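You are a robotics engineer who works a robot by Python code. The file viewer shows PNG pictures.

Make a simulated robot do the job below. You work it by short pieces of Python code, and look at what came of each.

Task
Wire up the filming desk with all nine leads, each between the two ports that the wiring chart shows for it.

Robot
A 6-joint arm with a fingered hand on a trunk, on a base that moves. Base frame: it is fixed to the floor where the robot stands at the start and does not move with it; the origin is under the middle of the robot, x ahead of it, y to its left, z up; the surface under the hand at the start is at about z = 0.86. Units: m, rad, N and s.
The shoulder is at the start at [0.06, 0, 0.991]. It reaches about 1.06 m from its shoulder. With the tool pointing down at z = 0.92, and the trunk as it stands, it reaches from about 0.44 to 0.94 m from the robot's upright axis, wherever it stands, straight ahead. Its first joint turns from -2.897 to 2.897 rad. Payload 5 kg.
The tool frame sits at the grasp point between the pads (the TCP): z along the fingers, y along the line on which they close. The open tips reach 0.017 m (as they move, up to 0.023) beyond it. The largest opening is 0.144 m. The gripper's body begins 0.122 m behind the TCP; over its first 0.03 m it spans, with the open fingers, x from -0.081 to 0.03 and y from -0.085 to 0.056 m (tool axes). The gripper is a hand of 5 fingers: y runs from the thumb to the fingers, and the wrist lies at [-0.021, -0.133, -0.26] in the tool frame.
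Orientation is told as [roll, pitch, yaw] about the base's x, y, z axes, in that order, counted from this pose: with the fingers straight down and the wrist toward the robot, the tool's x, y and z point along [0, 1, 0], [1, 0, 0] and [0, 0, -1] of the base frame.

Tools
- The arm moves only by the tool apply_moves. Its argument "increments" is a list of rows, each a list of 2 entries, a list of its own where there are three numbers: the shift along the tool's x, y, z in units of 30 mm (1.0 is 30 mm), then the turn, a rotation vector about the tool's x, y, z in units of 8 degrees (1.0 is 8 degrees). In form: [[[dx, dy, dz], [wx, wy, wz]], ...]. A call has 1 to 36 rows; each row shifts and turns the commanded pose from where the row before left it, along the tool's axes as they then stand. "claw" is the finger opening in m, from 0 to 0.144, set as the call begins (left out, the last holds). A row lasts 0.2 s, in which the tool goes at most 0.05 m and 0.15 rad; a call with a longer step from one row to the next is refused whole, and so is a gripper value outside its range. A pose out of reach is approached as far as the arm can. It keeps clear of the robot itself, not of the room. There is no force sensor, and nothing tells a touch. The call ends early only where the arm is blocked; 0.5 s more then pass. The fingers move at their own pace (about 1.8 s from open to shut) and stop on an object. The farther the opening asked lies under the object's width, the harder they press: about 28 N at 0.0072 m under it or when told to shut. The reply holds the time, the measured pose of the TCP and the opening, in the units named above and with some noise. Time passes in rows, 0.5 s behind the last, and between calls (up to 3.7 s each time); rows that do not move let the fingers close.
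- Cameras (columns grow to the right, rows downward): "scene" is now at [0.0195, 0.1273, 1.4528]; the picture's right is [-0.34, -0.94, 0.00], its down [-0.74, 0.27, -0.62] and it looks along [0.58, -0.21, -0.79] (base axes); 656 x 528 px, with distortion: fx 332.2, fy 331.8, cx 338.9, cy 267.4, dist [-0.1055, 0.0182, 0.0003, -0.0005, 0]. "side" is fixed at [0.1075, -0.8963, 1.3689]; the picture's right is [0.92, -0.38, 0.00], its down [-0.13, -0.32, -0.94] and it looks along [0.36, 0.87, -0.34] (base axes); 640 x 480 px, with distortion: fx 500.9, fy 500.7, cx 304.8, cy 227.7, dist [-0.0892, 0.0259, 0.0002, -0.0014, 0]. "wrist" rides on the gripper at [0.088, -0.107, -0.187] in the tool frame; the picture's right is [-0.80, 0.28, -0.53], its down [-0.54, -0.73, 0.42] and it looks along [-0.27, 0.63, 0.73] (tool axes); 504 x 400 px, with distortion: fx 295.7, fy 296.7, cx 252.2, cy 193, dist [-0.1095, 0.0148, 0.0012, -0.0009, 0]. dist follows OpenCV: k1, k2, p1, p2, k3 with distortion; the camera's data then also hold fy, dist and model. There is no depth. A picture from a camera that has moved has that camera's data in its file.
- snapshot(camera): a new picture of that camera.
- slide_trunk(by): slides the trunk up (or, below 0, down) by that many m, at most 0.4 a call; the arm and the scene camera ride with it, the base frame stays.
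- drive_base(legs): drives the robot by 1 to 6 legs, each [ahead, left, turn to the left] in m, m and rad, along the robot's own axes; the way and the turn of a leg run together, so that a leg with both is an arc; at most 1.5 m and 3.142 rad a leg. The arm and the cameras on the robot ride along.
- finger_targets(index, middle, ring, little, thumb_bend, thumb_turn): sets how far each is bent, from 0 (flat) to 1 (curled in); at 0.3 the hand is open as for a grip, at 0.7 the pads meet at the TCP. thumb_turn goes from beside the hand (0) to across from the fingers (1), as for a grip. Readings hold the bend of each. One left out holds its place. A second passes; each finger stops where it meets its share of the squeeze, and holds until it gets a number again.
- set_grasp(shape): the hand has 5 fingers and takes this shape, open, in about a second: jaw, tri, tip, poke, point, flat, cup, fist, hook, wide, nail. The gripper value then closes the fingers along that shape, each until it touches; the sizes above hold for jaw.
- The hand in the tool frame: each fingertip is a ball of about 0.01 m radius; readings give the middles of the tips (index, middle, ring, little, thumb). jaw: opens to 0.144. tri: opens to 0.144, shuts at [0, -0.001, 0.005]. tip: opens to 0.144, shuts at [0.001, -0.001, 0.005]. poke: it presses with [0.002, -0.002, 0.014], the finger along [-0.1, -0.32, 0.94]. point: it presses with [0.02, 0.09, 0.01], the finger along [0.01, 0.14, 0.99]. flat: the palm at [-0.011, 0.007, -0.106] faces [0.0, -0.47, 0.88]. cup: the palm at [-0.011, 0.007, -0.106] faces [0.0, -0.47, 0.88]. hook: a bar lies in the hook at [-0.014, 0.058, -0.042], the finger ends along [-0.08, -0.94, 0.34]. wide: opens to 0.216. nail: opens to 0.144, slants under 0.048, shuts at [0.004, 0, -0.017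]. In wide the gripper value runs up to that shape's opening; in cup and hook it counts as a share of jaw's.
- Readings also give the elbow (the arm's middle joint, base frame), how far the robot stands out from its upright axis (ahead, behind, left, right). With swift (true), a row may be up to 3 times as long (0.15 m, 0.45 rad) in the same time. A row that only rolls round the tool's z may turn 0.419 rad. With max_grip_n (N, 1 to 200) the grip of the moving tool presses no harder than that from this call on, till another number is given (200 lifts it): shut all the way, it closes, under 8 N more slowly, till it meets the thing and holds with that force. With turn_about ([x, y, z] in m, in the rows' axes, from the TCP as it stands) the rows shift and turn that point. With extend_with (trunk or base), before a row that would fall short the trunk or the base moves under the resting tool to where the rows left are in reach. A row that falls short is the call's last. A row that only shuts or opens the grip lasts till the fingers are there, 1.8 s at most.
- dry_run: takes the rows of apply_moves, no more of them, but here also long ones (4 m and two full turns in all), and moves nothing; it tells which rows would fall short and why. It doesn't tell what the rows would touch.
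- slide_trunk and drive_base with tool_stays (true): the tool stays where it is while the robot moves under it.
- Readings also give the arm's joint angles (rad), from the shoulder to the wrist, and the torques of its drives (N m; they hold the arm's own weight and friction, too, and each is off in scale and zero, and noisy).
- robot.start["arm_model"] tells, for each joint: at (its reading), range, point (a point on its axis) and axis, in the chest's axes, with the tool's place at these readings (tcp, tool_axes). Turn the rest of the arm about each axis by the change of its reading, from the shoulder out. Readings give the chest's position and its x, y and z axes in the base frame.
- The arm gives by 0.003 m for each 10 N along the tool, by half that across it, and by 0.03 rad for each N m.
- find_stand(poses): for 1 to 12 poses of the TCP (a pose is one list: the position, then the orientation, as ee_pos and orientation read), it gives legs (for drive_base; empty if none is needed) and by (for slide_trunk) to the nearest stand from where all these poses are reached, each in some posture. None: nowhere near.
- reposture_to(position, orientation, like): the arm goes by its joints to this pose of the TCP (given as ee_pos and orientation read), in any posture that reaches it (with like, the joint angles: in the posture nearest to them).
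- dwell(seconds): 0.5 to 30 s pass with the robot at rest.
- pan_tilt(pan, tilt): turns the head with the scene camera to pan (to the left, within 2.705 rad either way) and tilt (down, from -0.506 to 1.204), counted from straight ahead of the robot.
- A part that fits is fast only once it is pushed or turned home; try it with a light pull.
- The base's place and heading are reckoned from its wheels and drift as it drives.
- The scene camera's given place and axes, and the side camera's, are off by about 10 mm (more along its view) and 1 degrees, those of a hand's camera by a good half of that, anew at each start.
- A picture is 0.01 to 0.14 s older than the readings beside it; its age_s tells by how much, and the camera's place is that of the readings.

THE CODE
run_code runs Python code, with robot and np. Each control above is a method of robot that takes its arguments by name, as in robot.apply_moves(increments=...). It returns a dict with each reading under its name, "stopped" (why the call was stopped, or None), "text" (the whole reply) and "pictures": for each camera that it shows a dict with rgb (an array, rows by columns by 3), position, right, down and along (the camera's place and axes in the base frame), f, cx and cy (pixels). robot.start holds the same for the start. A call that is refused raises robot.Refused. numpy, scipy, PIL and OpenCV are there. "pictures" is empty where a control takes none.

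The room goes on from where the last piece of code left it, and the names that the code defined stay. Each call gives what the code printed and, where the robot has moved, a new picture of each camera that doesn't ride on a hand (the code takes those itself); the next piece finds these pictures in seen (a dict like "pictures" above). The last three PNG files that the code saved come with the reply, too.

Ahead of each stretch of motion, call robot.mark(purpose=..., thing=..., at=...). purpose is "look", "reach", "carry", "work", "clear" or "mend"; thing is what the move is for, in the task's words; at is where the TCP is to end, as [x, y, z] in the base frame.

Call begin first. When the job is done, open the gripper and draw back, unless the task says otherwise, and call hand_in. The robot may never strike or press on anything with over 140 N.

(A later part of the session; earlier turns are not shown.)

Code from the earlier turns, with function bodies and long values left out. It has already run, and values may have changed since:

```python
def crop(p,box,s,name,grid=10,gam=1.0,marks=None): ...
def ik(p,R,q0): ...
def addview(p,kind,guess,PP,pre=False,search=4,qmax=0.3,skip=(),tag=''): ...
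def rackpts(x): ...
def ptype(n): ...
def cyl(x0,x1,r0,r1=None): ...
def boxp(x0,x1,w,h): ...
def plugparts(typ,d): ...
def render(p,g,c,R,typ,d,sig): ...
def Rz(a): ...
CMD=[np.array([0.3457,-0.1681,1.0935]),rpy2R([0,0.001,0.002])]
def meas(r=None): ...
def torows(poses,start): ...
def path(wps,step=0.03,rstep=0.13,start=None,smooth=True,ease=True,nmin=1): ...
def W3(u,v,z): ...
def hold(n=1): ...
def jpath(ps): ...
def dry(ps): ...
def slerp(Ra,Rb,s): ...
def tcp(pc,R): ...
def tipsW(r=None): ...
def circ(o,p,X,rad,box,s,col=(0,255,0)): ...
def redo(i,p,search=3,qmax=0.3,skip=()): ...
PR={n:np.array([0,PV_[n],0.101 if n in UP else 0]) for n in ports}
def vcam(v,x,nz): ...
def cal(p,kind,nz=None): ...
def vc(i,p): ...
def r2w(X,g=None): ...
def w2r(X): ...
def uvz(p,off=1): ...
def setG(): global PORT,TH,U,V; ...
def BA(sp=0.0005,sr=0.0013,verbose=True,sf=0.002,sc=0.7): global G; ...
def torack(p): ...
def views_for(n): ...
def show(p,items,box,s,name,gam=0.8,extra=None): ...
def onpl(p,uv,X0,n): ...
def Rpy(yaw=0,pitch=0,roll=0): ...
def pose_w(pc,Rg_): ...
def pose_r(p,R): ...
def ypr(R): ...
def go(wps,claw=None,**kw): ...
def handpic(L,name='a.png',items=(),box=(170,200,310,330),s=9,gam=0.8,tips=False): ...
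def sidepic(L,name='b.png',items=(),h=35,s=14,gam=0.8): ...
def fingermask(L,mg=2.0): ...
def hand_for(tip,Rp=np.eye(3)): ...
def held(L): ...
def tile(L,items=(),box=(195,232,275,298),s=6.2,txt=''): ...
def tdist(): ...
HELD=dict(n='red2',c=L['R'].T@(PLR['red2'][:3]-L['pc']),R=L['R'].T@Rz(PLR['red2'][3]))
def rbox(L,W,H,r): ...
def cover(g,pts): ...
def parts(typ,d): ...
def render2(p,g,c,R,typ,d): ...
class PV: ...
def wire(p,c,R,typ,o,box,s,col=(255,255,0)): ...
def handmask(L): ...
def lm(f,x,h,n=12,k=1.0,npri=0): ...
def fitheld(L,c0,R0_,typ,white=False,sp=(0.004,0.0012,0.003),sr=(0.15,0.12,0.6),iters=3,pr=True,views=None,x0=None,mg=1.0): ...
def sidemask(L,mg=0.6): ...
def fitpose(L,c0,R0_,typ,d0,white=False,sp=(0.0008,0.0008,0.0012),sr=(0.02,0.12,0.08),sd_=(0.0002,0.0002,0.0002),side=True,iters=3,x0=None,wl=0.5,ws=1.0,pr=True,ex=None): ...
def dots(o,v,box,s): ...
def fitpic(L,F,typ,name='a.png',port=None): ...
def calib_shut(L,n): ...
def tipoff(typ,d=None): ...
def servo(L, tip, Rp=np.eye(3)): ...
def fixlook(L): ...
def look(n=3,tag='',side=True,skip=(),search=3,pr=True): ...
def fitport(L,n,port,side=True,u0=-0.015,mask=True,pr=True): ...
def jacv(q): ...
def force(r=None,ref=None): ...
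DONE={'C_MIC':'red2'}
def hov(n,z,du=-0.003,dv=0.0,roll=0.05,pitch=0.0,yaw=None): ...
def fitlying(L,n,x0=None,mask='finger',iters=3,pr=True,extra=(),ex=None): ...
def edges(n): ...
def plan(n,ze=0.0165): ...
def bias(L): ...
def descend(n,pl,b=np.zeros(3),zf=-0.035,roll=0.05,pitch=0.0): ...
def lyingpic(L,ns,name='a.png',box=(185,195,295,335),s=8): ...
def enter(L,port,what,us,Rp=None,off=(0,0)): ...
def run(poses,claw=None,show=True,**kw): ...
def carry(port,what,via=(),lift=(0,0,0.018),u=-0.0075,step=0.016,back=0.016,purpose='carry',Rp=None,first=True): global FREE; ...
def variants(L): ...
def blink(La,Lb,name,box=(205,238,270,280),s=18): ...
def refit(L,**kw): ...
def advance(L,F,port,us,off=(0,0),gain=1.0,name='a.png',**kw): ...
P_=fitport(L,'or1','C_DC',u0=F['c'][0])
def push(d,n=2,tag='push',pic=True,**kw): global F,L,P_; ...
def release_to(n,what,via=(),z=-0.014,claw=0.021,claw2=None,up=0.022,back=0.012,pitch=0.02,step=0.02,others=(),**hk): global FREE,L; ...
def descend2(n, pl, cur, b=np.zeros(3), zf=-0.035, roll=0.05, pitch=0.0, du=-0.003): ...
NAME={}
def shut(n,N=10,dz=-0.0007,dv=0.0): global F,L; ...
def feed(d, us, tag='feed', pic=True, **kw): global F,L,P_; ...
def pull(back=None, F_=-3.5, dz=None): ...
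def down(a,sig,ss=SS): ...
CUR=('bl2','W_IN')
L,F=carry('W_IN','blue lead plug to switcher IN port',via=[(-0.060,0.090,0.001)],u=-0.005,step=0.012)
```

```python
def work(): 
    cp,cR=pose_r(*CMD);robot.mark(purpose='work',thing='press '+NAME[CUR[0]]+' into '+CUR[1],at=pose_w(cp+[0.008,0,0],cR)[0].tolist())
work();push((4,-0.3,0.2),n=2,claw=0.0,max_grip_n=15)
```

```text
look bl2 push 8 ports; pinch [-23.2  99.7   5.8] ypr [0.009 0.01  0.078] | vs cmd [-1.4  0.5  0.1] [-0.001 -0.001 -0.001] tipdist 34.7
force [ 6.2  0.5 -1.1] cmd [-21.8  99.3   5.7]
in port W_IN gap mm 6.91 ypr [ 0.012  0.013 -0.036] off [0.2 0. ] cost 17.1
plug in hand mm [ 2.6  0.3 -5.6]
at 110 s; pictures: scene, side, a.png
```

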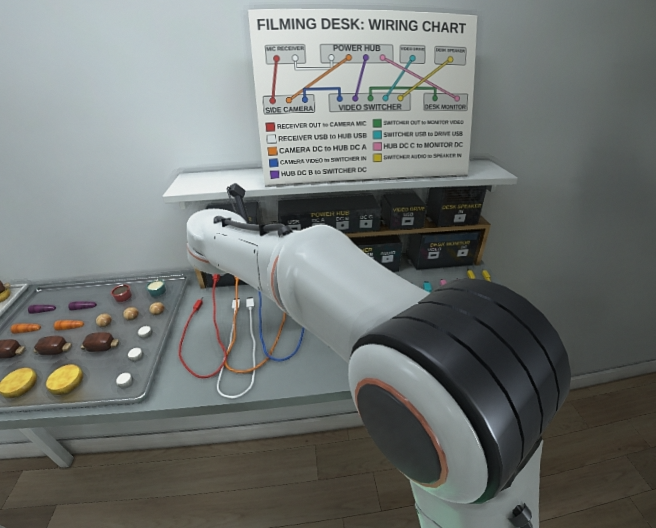

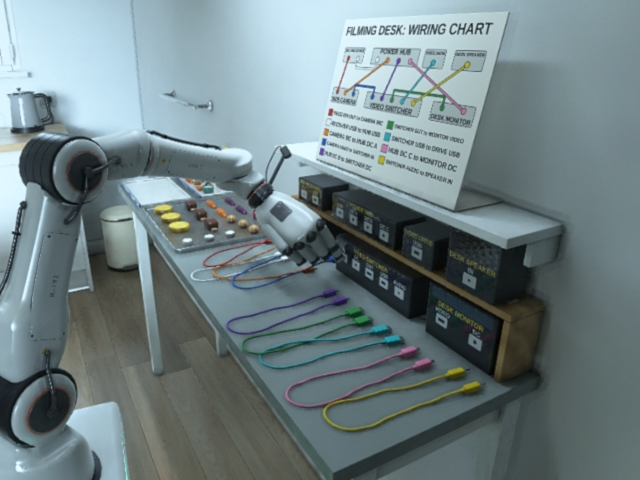

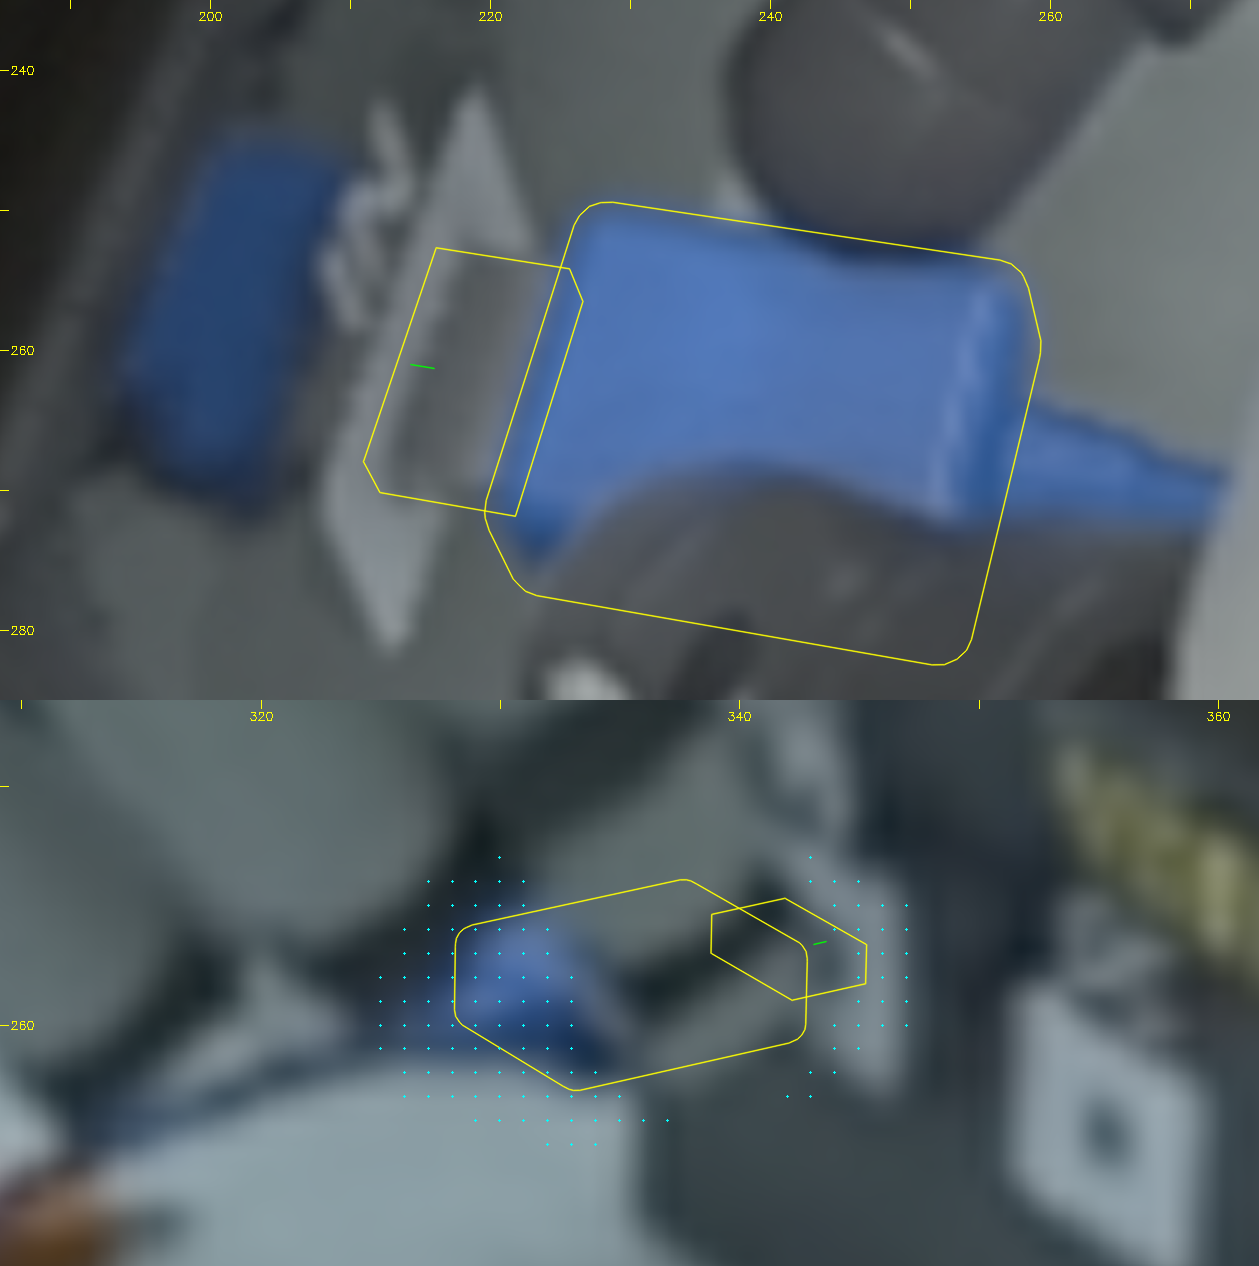

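```python
push((5.5,0,-1.3),n=3,claw=0.0,max_grip_n=20)
```

```text
look bl2 push 7 ports; pinch [-22.1 100.1   5.4] ypr [0.006 0.012 0.08 ] | vs cmd [-5.8  0.9  1. ] [-0.005  0.001  0.001] tipdist 33.2
force [15.6  1.3 -3.7] cmd [-16.3  99.3   4.4]
in port W_IN gap mm 6.73 ypr [ 0.023  0.001 -0.031] off [ 0.2 -0. ] cost 17.0
plug in hand mm [ 1.7 -0.2 -5.5]
at 111 s; pictures: scene, side, a.png
```

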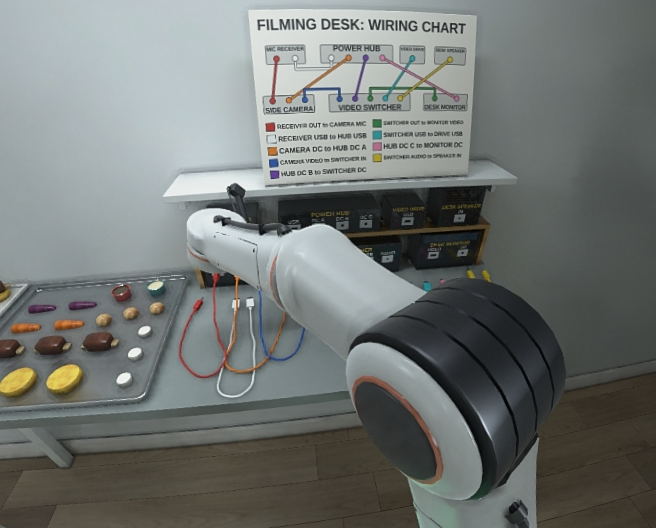

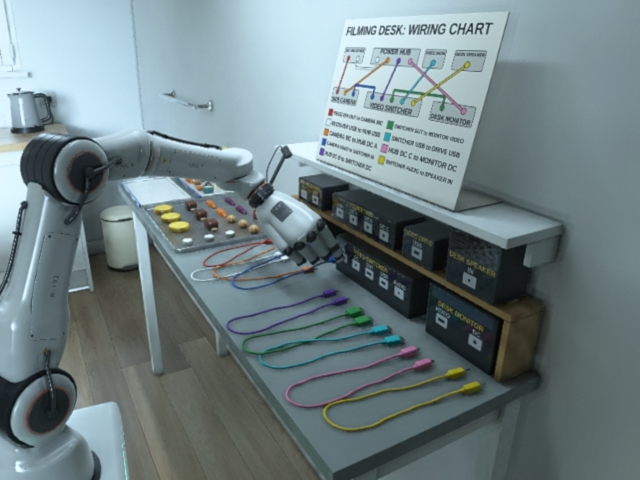

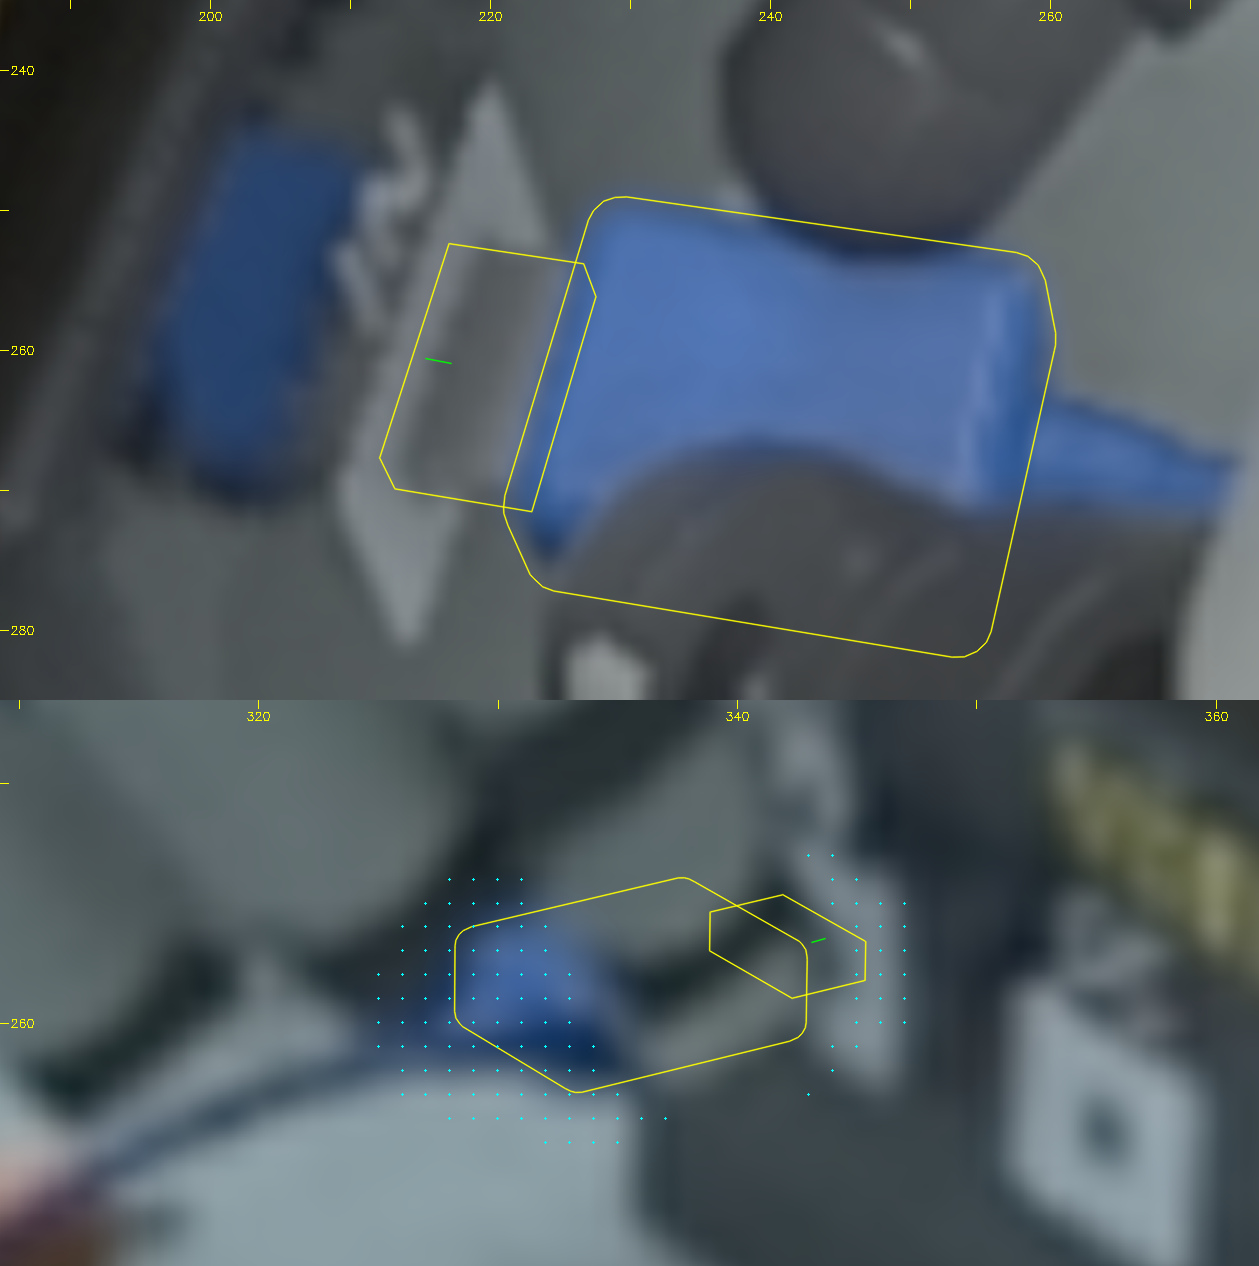

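```python
def twist(dypr,d=(0,0,0),pre=0.0,n=2,tag='twist',pic=True,**kw):
    # turn the hand about the port's mouth, with the push eased by 'pre' mm meanwhile
    global L,P_
    cp,cR=pose_r(*CMD);o=PR[CUR[1]]+(cp-L['pc']);d=np.array(d,float)/1000;ps=[]
    for i in range(n):
        Q=Rpy(*(np.array(dypr)*(i+1)/n));ps.append(pose_w(o+Q@(cp-o)+[-pre/1000,0,0],Q@cR))
    ps.append(pose_w(o+Q@(cp-o)+d,Q@cR))
    run(ps,show=False,**kw)
    L=look(tag=CUR[0]+' '+tag,n=4,skip=tuple(DONE)+(CUR[1],));print('force',force(),'cmd',(L['cmd'][0]*1000).round(1))
    P_=fitport(L,CUR[0],CUR[1],u0=P_['c'][0]+0.0007)
    print('plug in hand mm',((P_['c']-L['pc'])*1000).round(1))
    if pic: fitpic(L,P_,ptype(CUR[0]),port=CUR[1])
twist((-0.015,0,0.042),d=(-0.5,0,0),pre=2.0)
```

```text
look bl2 twist 8 ports; pinch [-21.5  99.8   6.2] ypr [-0.006  0.014  0.122] | vs cmd [-4.8  0.5  1.8] [-0.002  0.003  0.001] tipdist 33.2
force [13.3  3.5 -3.4] cmd [-16.8  99.4   4.4]
in port W_IN gap mm 6.23 ypr [ 0.04   0.004 -0.016] off [ 0.1 -0. ] cost 15.5
plug in hand mm [ 1.6 -0.2 -6.2]
at 112 s; pictures: scene, side, a.png
```

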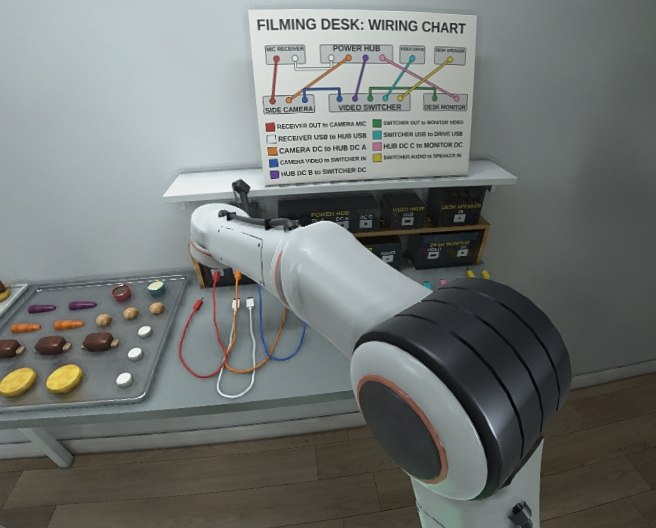

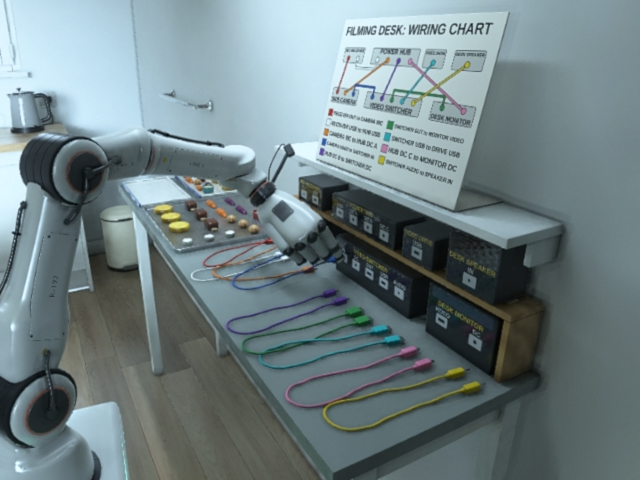

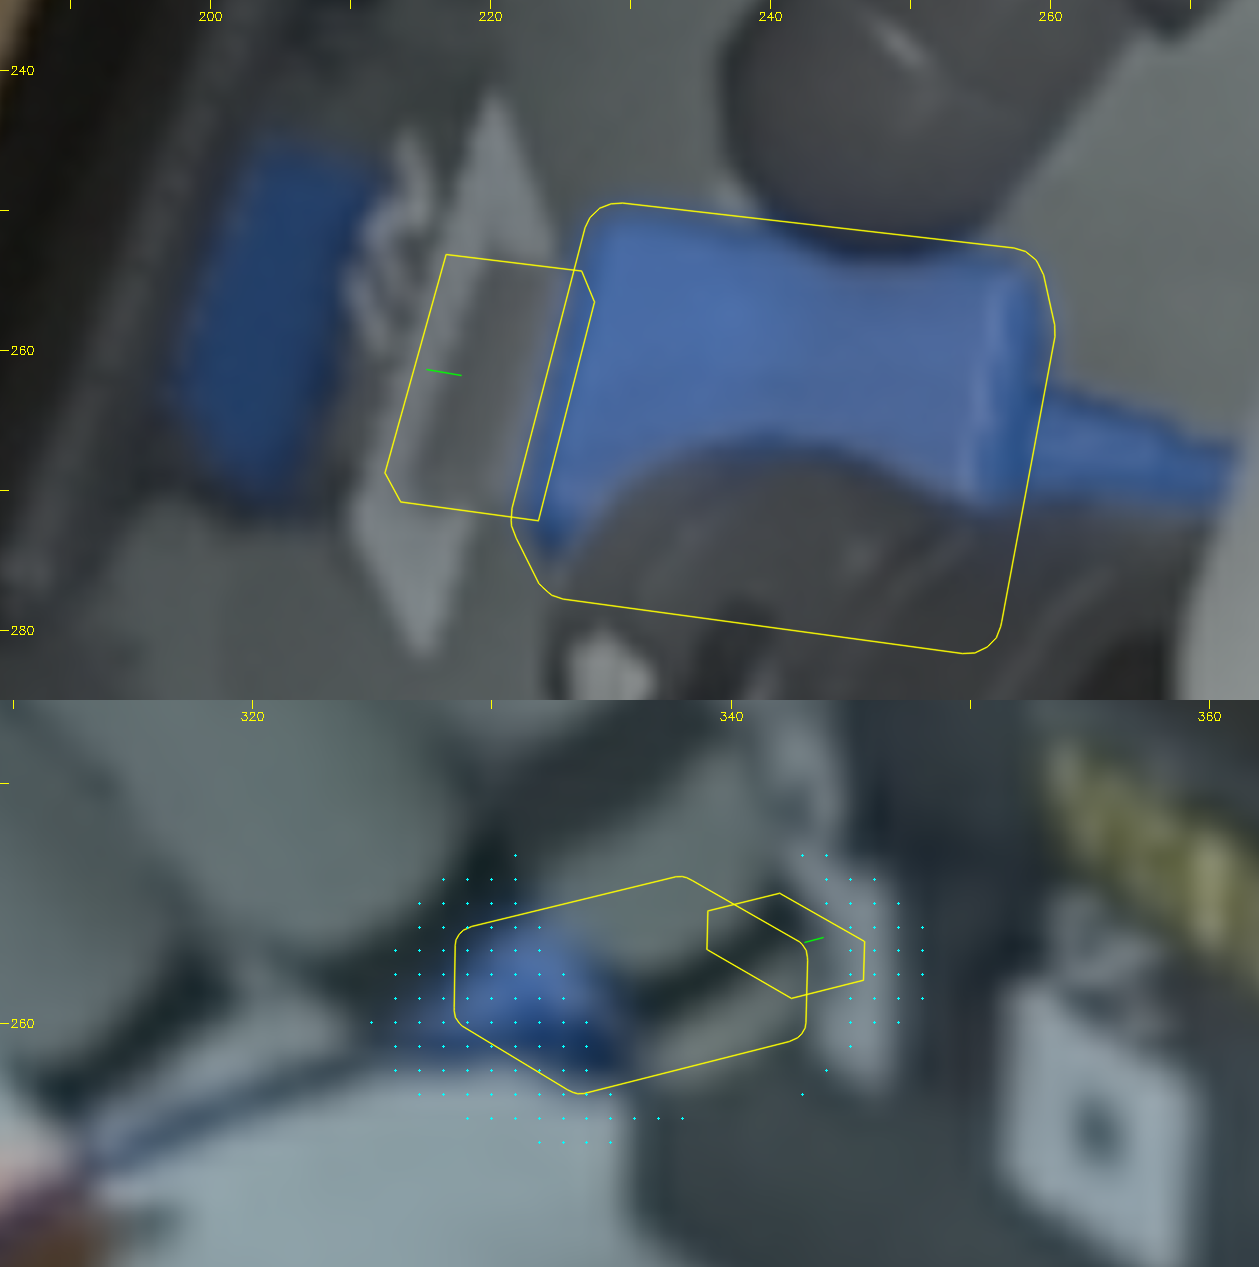

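```python
push((2.0,0.7,-0.3),n=2,claw=0.0,max_grip_n=22)
```

```text
look bl2 push 8 ports; pinch [-21.1  99.9   6.2] ypr [-0.005  0.014  0.122] | vs cmd [-6.3 -0.2  2.1] [-0.001  0.004  0.001] tipdist 33.7
force [17.6  3.2 -6. ] cmd [-14.8 100.1   4.1]
in port W_IN gap mm 6.19 ypr [ 0.033  0.003 -0.012] off [ 0.1 -0. ] cost 17.0
plug in hand mm [ 1.2 -0.2 -6.2]
at 112 s; pictures: scene, side, a.png
```

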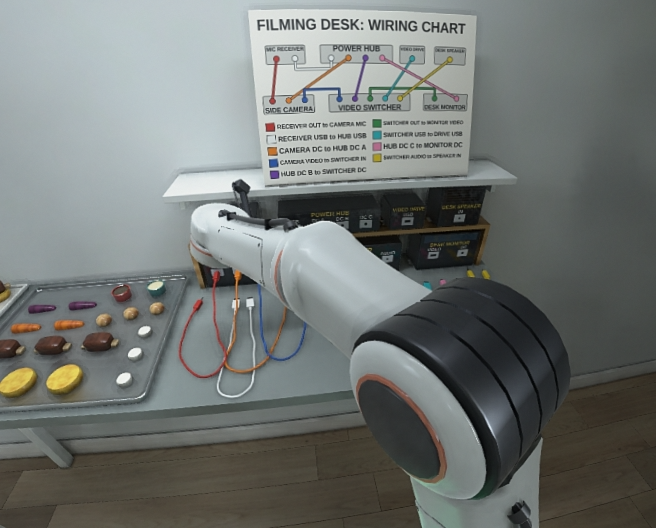

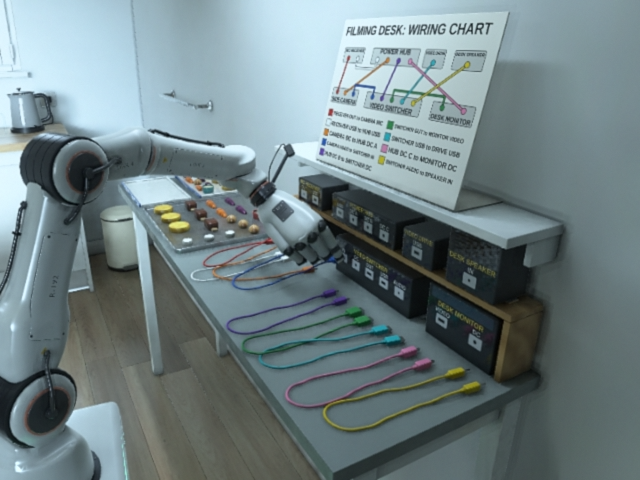

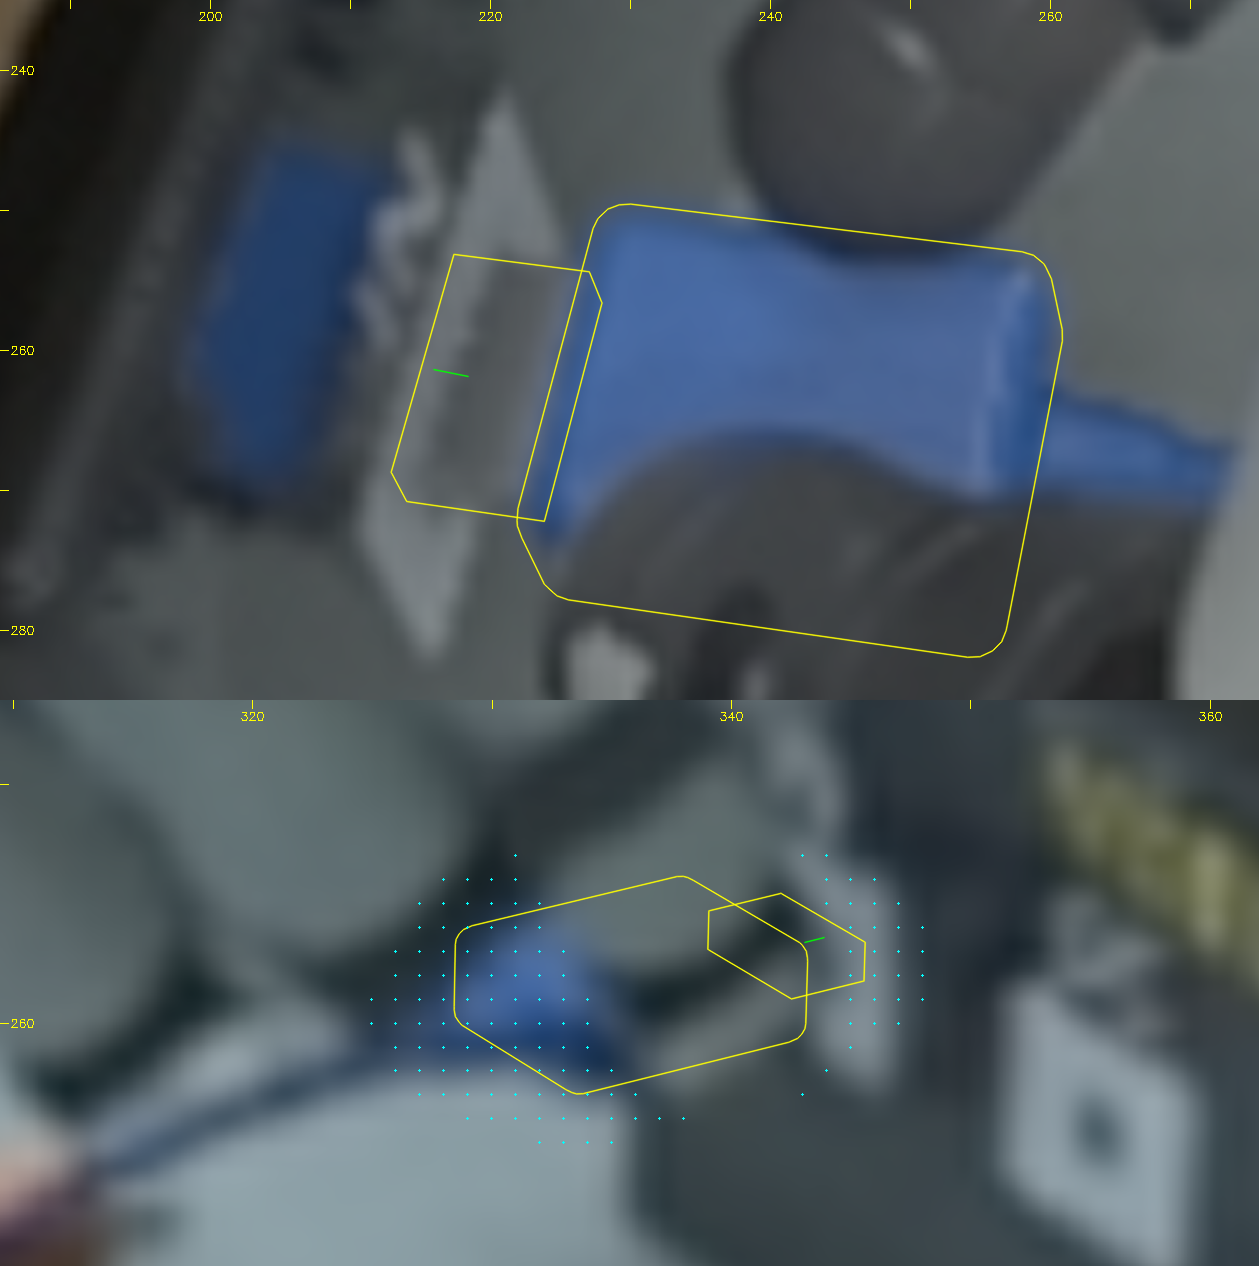

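```python
twist((-0.055,0,0),d=(-0.8,-0.8,0.2),pre=3.0)
```

```text
look bl2 twist 6 ports; pinch [-17.2 100.2   3.5] ypr [-0.057  0.01   0.117] | vs cmd [-1.7 -0.2 -0.8] [ 0.002 -0.    -0.004] tipdist 20.6
force [ 6.7  3.3 -1.3] cmd [-15.6 100.4   4.3]
in port W_IN gap mm -0.03 ypr [ 0.055 -0.215  0.038] off [-0.3 -0.3] cost 28.3
plug in hand mm [ 3.9 -1.2 -6.7]
at 114 s; pictures: scene, side, a.png
```

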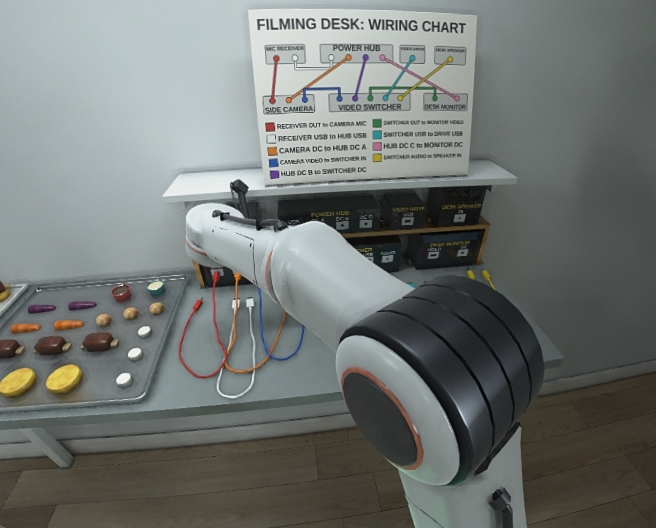

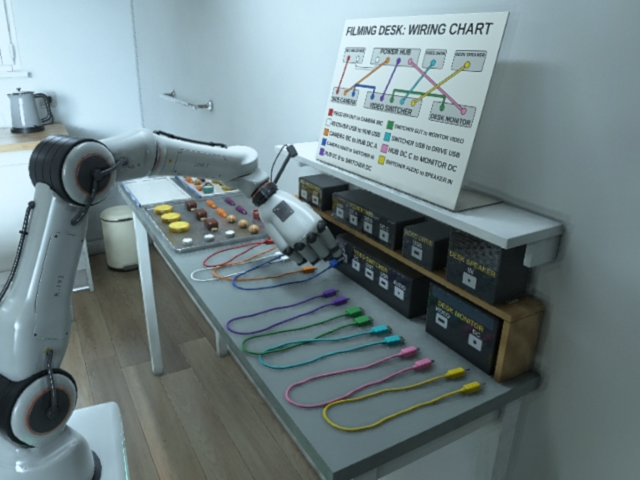

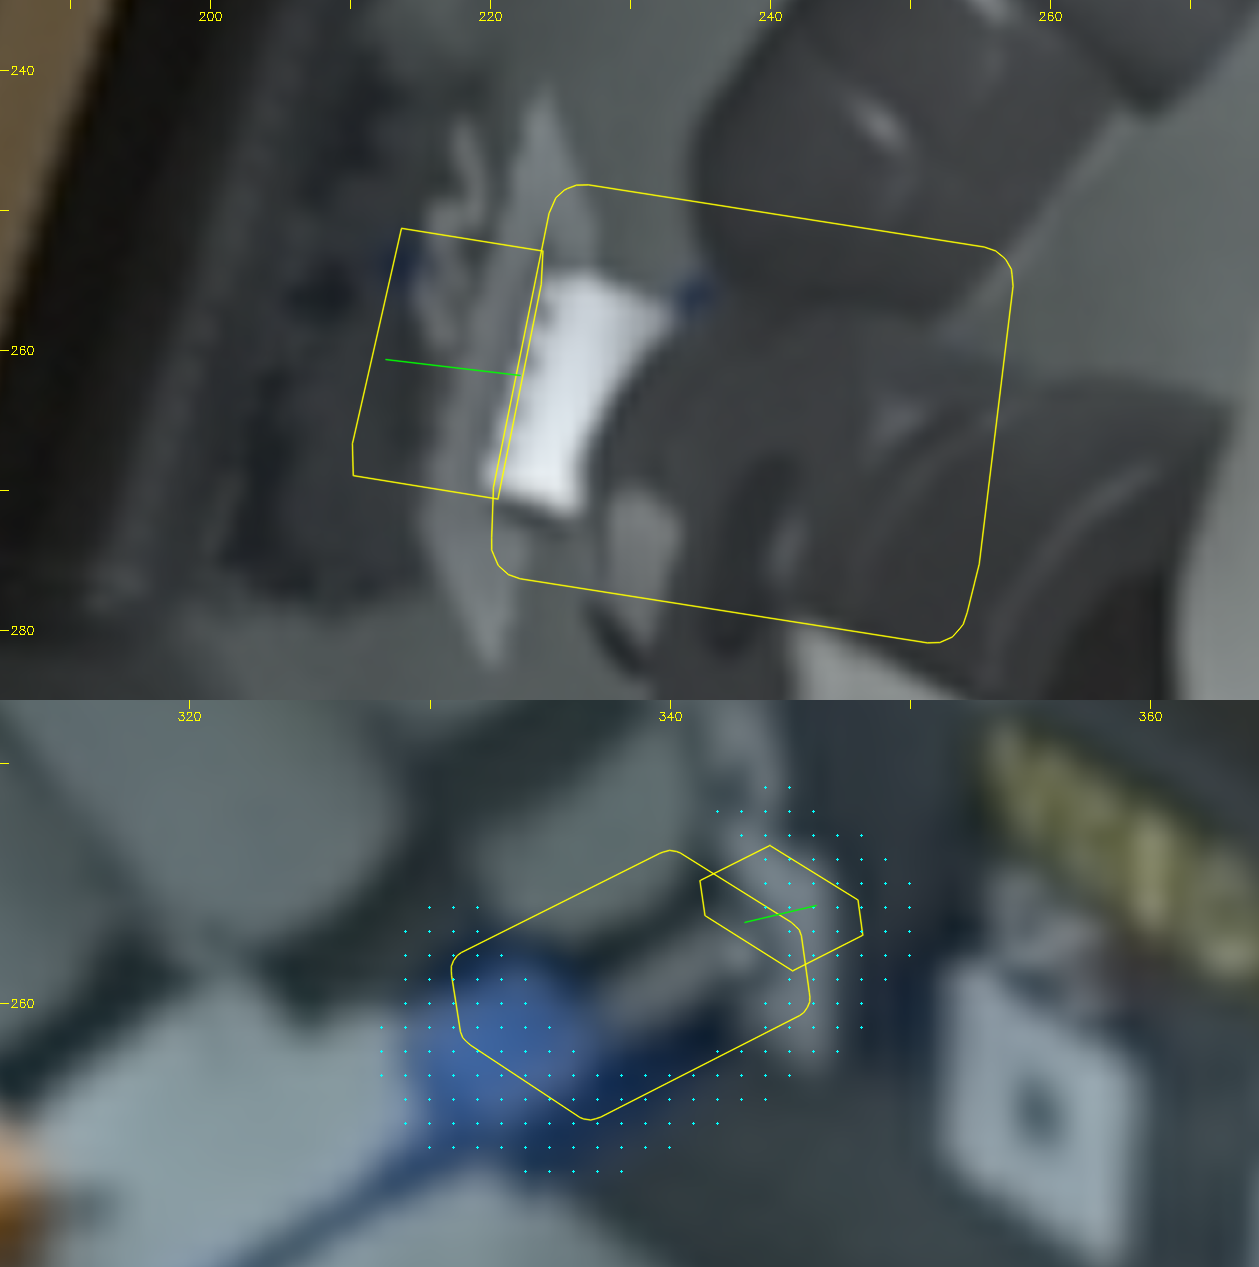

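```python
cp,cR=pose_r(*CMD);R2=Rpy(-0.02,0.01,0.07)
robot.mark(purpose='mend',thing='regrip blue plug at switcher IN port',at=pose_w(np.array([-0.022,0.1004,-0.004]),R2)[0].tolist())
run([pose_w(cp+[-0.002,0,0.001],cR),pose_w(cp+[-0.003,0,0.0012],cR)],claw=0.026,max_grip_n=20,show=False)
L=look(tag='bl2 let go',n=4,skip=tuple(DONE)+('W_IN',));print(force())
handpic(L,'a.png',box=(185,215,295,315),s=9,gam=0.7);sidepic(L,'b.png',h=35,s=16,gam=0.7)
```

```text
look bl2 let go 6 ports; pinch [-18.6 102.    4. ] ypr [-0.052  0.009  0.119] | vs cmd [-0.1  1.6 -1.5] [ 0.007 -0.001 -0.002] tipdist 48.2
[-0.3  0.2  0. ]
at 115 s; pictures: scene, side, a.png, b.png
```

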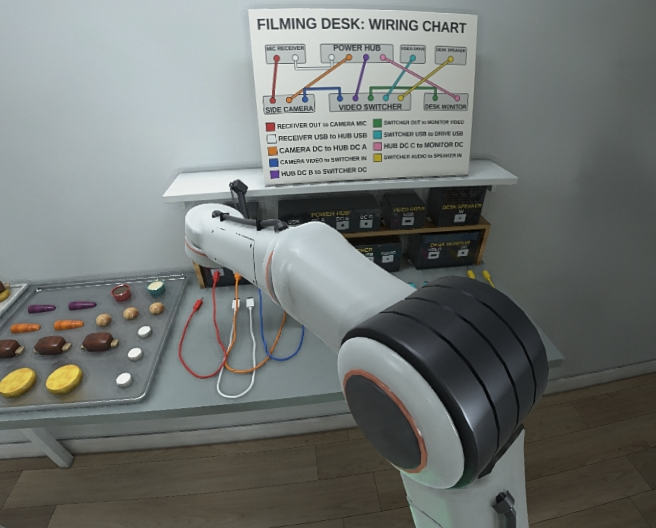

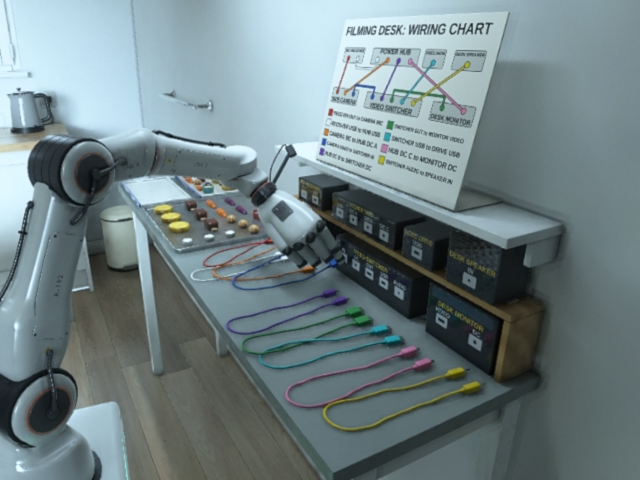

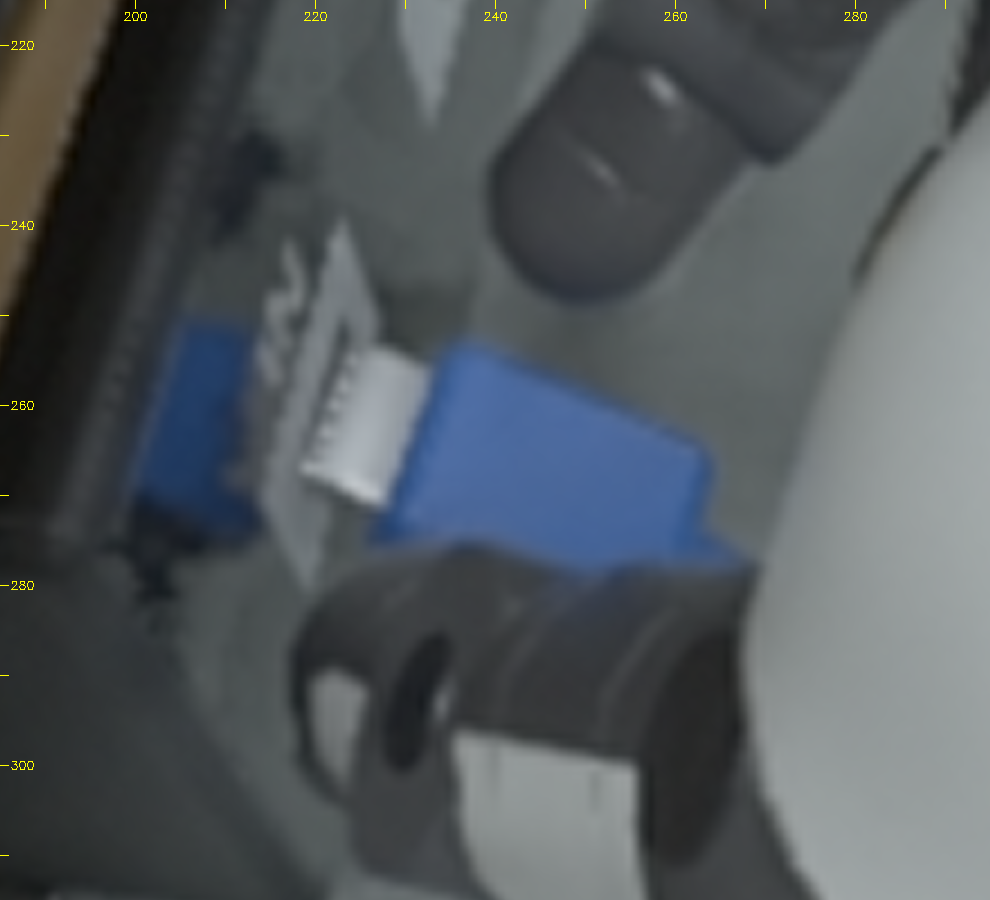

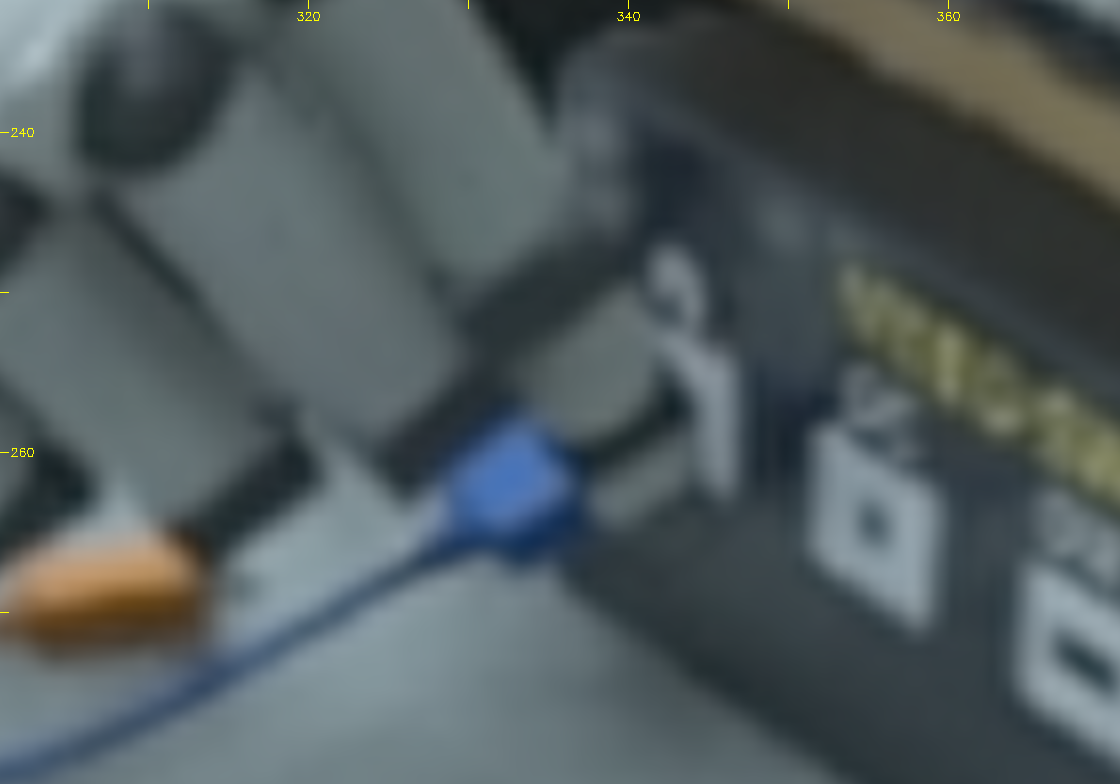

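```python
R0=Rpy(0,-0.42,0);c0=PR['W_IN']+[0.001,0,0]-R0@[0.0222,0,0]
F=fitpose(L,c0,R0,'vid',HELD['d'],sp=(0.004,0.004,0.004),sr=(0.1,0.2,0.05),sd_=(0.0002,0.0002,0.0001))
F=fitpose(L,F['c'],F['R'],'vid',HELD['d'],sp=(0.004,0.004,0.004),sr=(0.1,0.2,0.05),sd_=(0.0002,0.0002,0.0001))
fitpic(L,F,'vid',port='W_IN')
```

```text
fit c [-19.9 103.7  -9. ] ypr [-0.097 -0.494  0.056] TIP [ -0.6 101.8   1.5] d [-0.8  3.8 -0.2] [-0.086 -0.076  0.016] [-0.1  0.  -0. ] cost 32.5 sd [0.26 0.37 0.67 0.01 0.03 0.03]
fit c [-19.9 103.7  -8.9] ypr [-0.098 -0.495  0.063] TIP [ -0.6 101.8   1.6] d [-0.   0.   0.1] [-0.001 -0.     0.007] [-0.1  0.1 -0. ] cost 31.6 sd [0.25 0.36 0.65 0.01 0.03 0.03]
at 115 s; pictures: a.png
```

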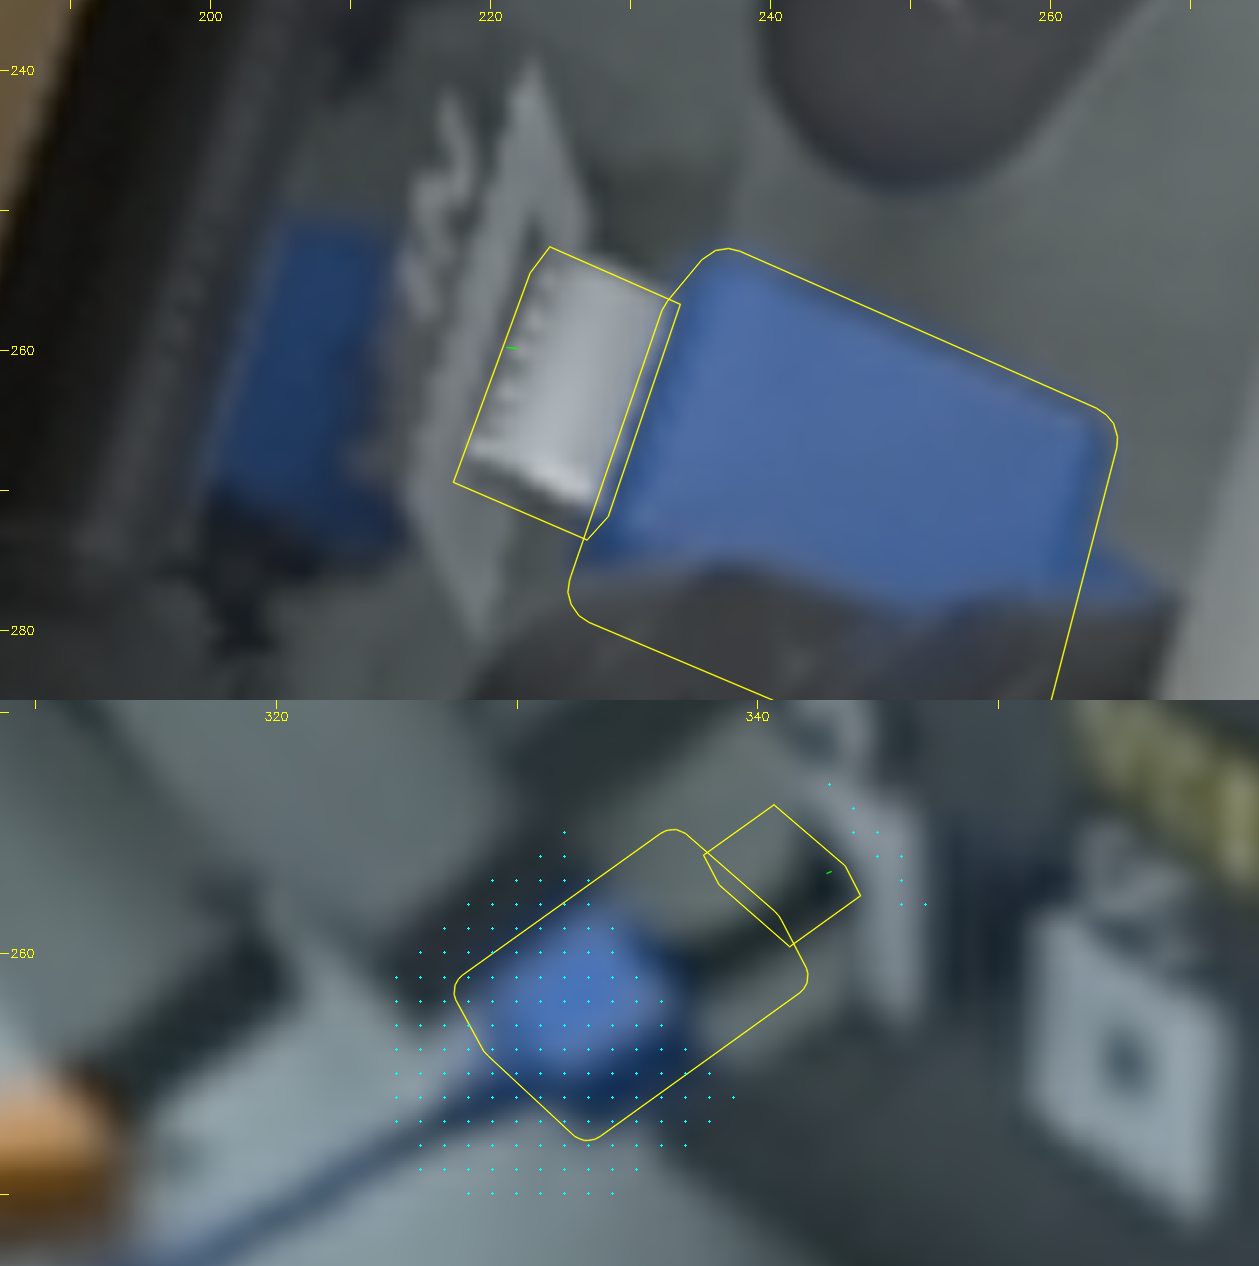

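```python
R2=Rpy(-0.05,0.01,0.04)
robot.mark(purpose='mend',thing='regrip blue plug at switcher IN port',at=pose_w(np.array([-0.0235,0.1033,-0.0112]),R2)[0].tolist())
go([(np.array([-0.0225,0.1028,0.003]),slerp(pose_r(*CMD)[1],R2,0.6)),(np.array([-0.0235,0.1035,-0.0112]),R2)],step=0.006,rstep=0.05,claw=0.030,show=False)
L=look(tag='bl2 around',n=4,skip=tuple(DONE)+('W_IN',));print(force())
F=fitpose(L,F['c'],F['R'],'vid',HELD['d'],sp=(0.004,0.004,0.004),sr=(0.1,0.2,0.05),sd_=(0.0002,0.0002,0.0001))
print('tips in plug frame',(((L['tips']-F['c'])@F['R'])*1000).round(1).tolist())
handpic(L,'a.png',items=[(F['c'],F['R'],'vid')],box=(185,215,295,315),s=9,gam=0.7,tips=True);sidepic(L,'b.png',items=[(F['c'],F['R'],'vid')],h=35,s=16,gam=0.7)
```

```text
look bl2 around 9 ports; pinch [-23.3 104.  -12.6] ypr [-0.048  0.011  0.045] | vs cmd [ 0.2  0.5 -1.4] [0.002 0.001 0.005] tipdist 50.0
[-1.2  0.2  0.7]
fit c [-19.8 103.6  -8.3] ypr [-0.111 -0.453  0.067] TIP [ -0.1 101.4   1.3] d [ 0.3 -0.1  0.7] [-0.014  0.041 -0.003] [-0.2 -0.1 -0. ] cost 84.3 sd [0.21 0.37 0.62 0.01 0.02 0.02]
tips in plug frame [[-5.2, -25.2, -1.2], [-6.0, 24.8, -3.2]]
at 116 s; pictures: scene, side, a.png, b.png
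```

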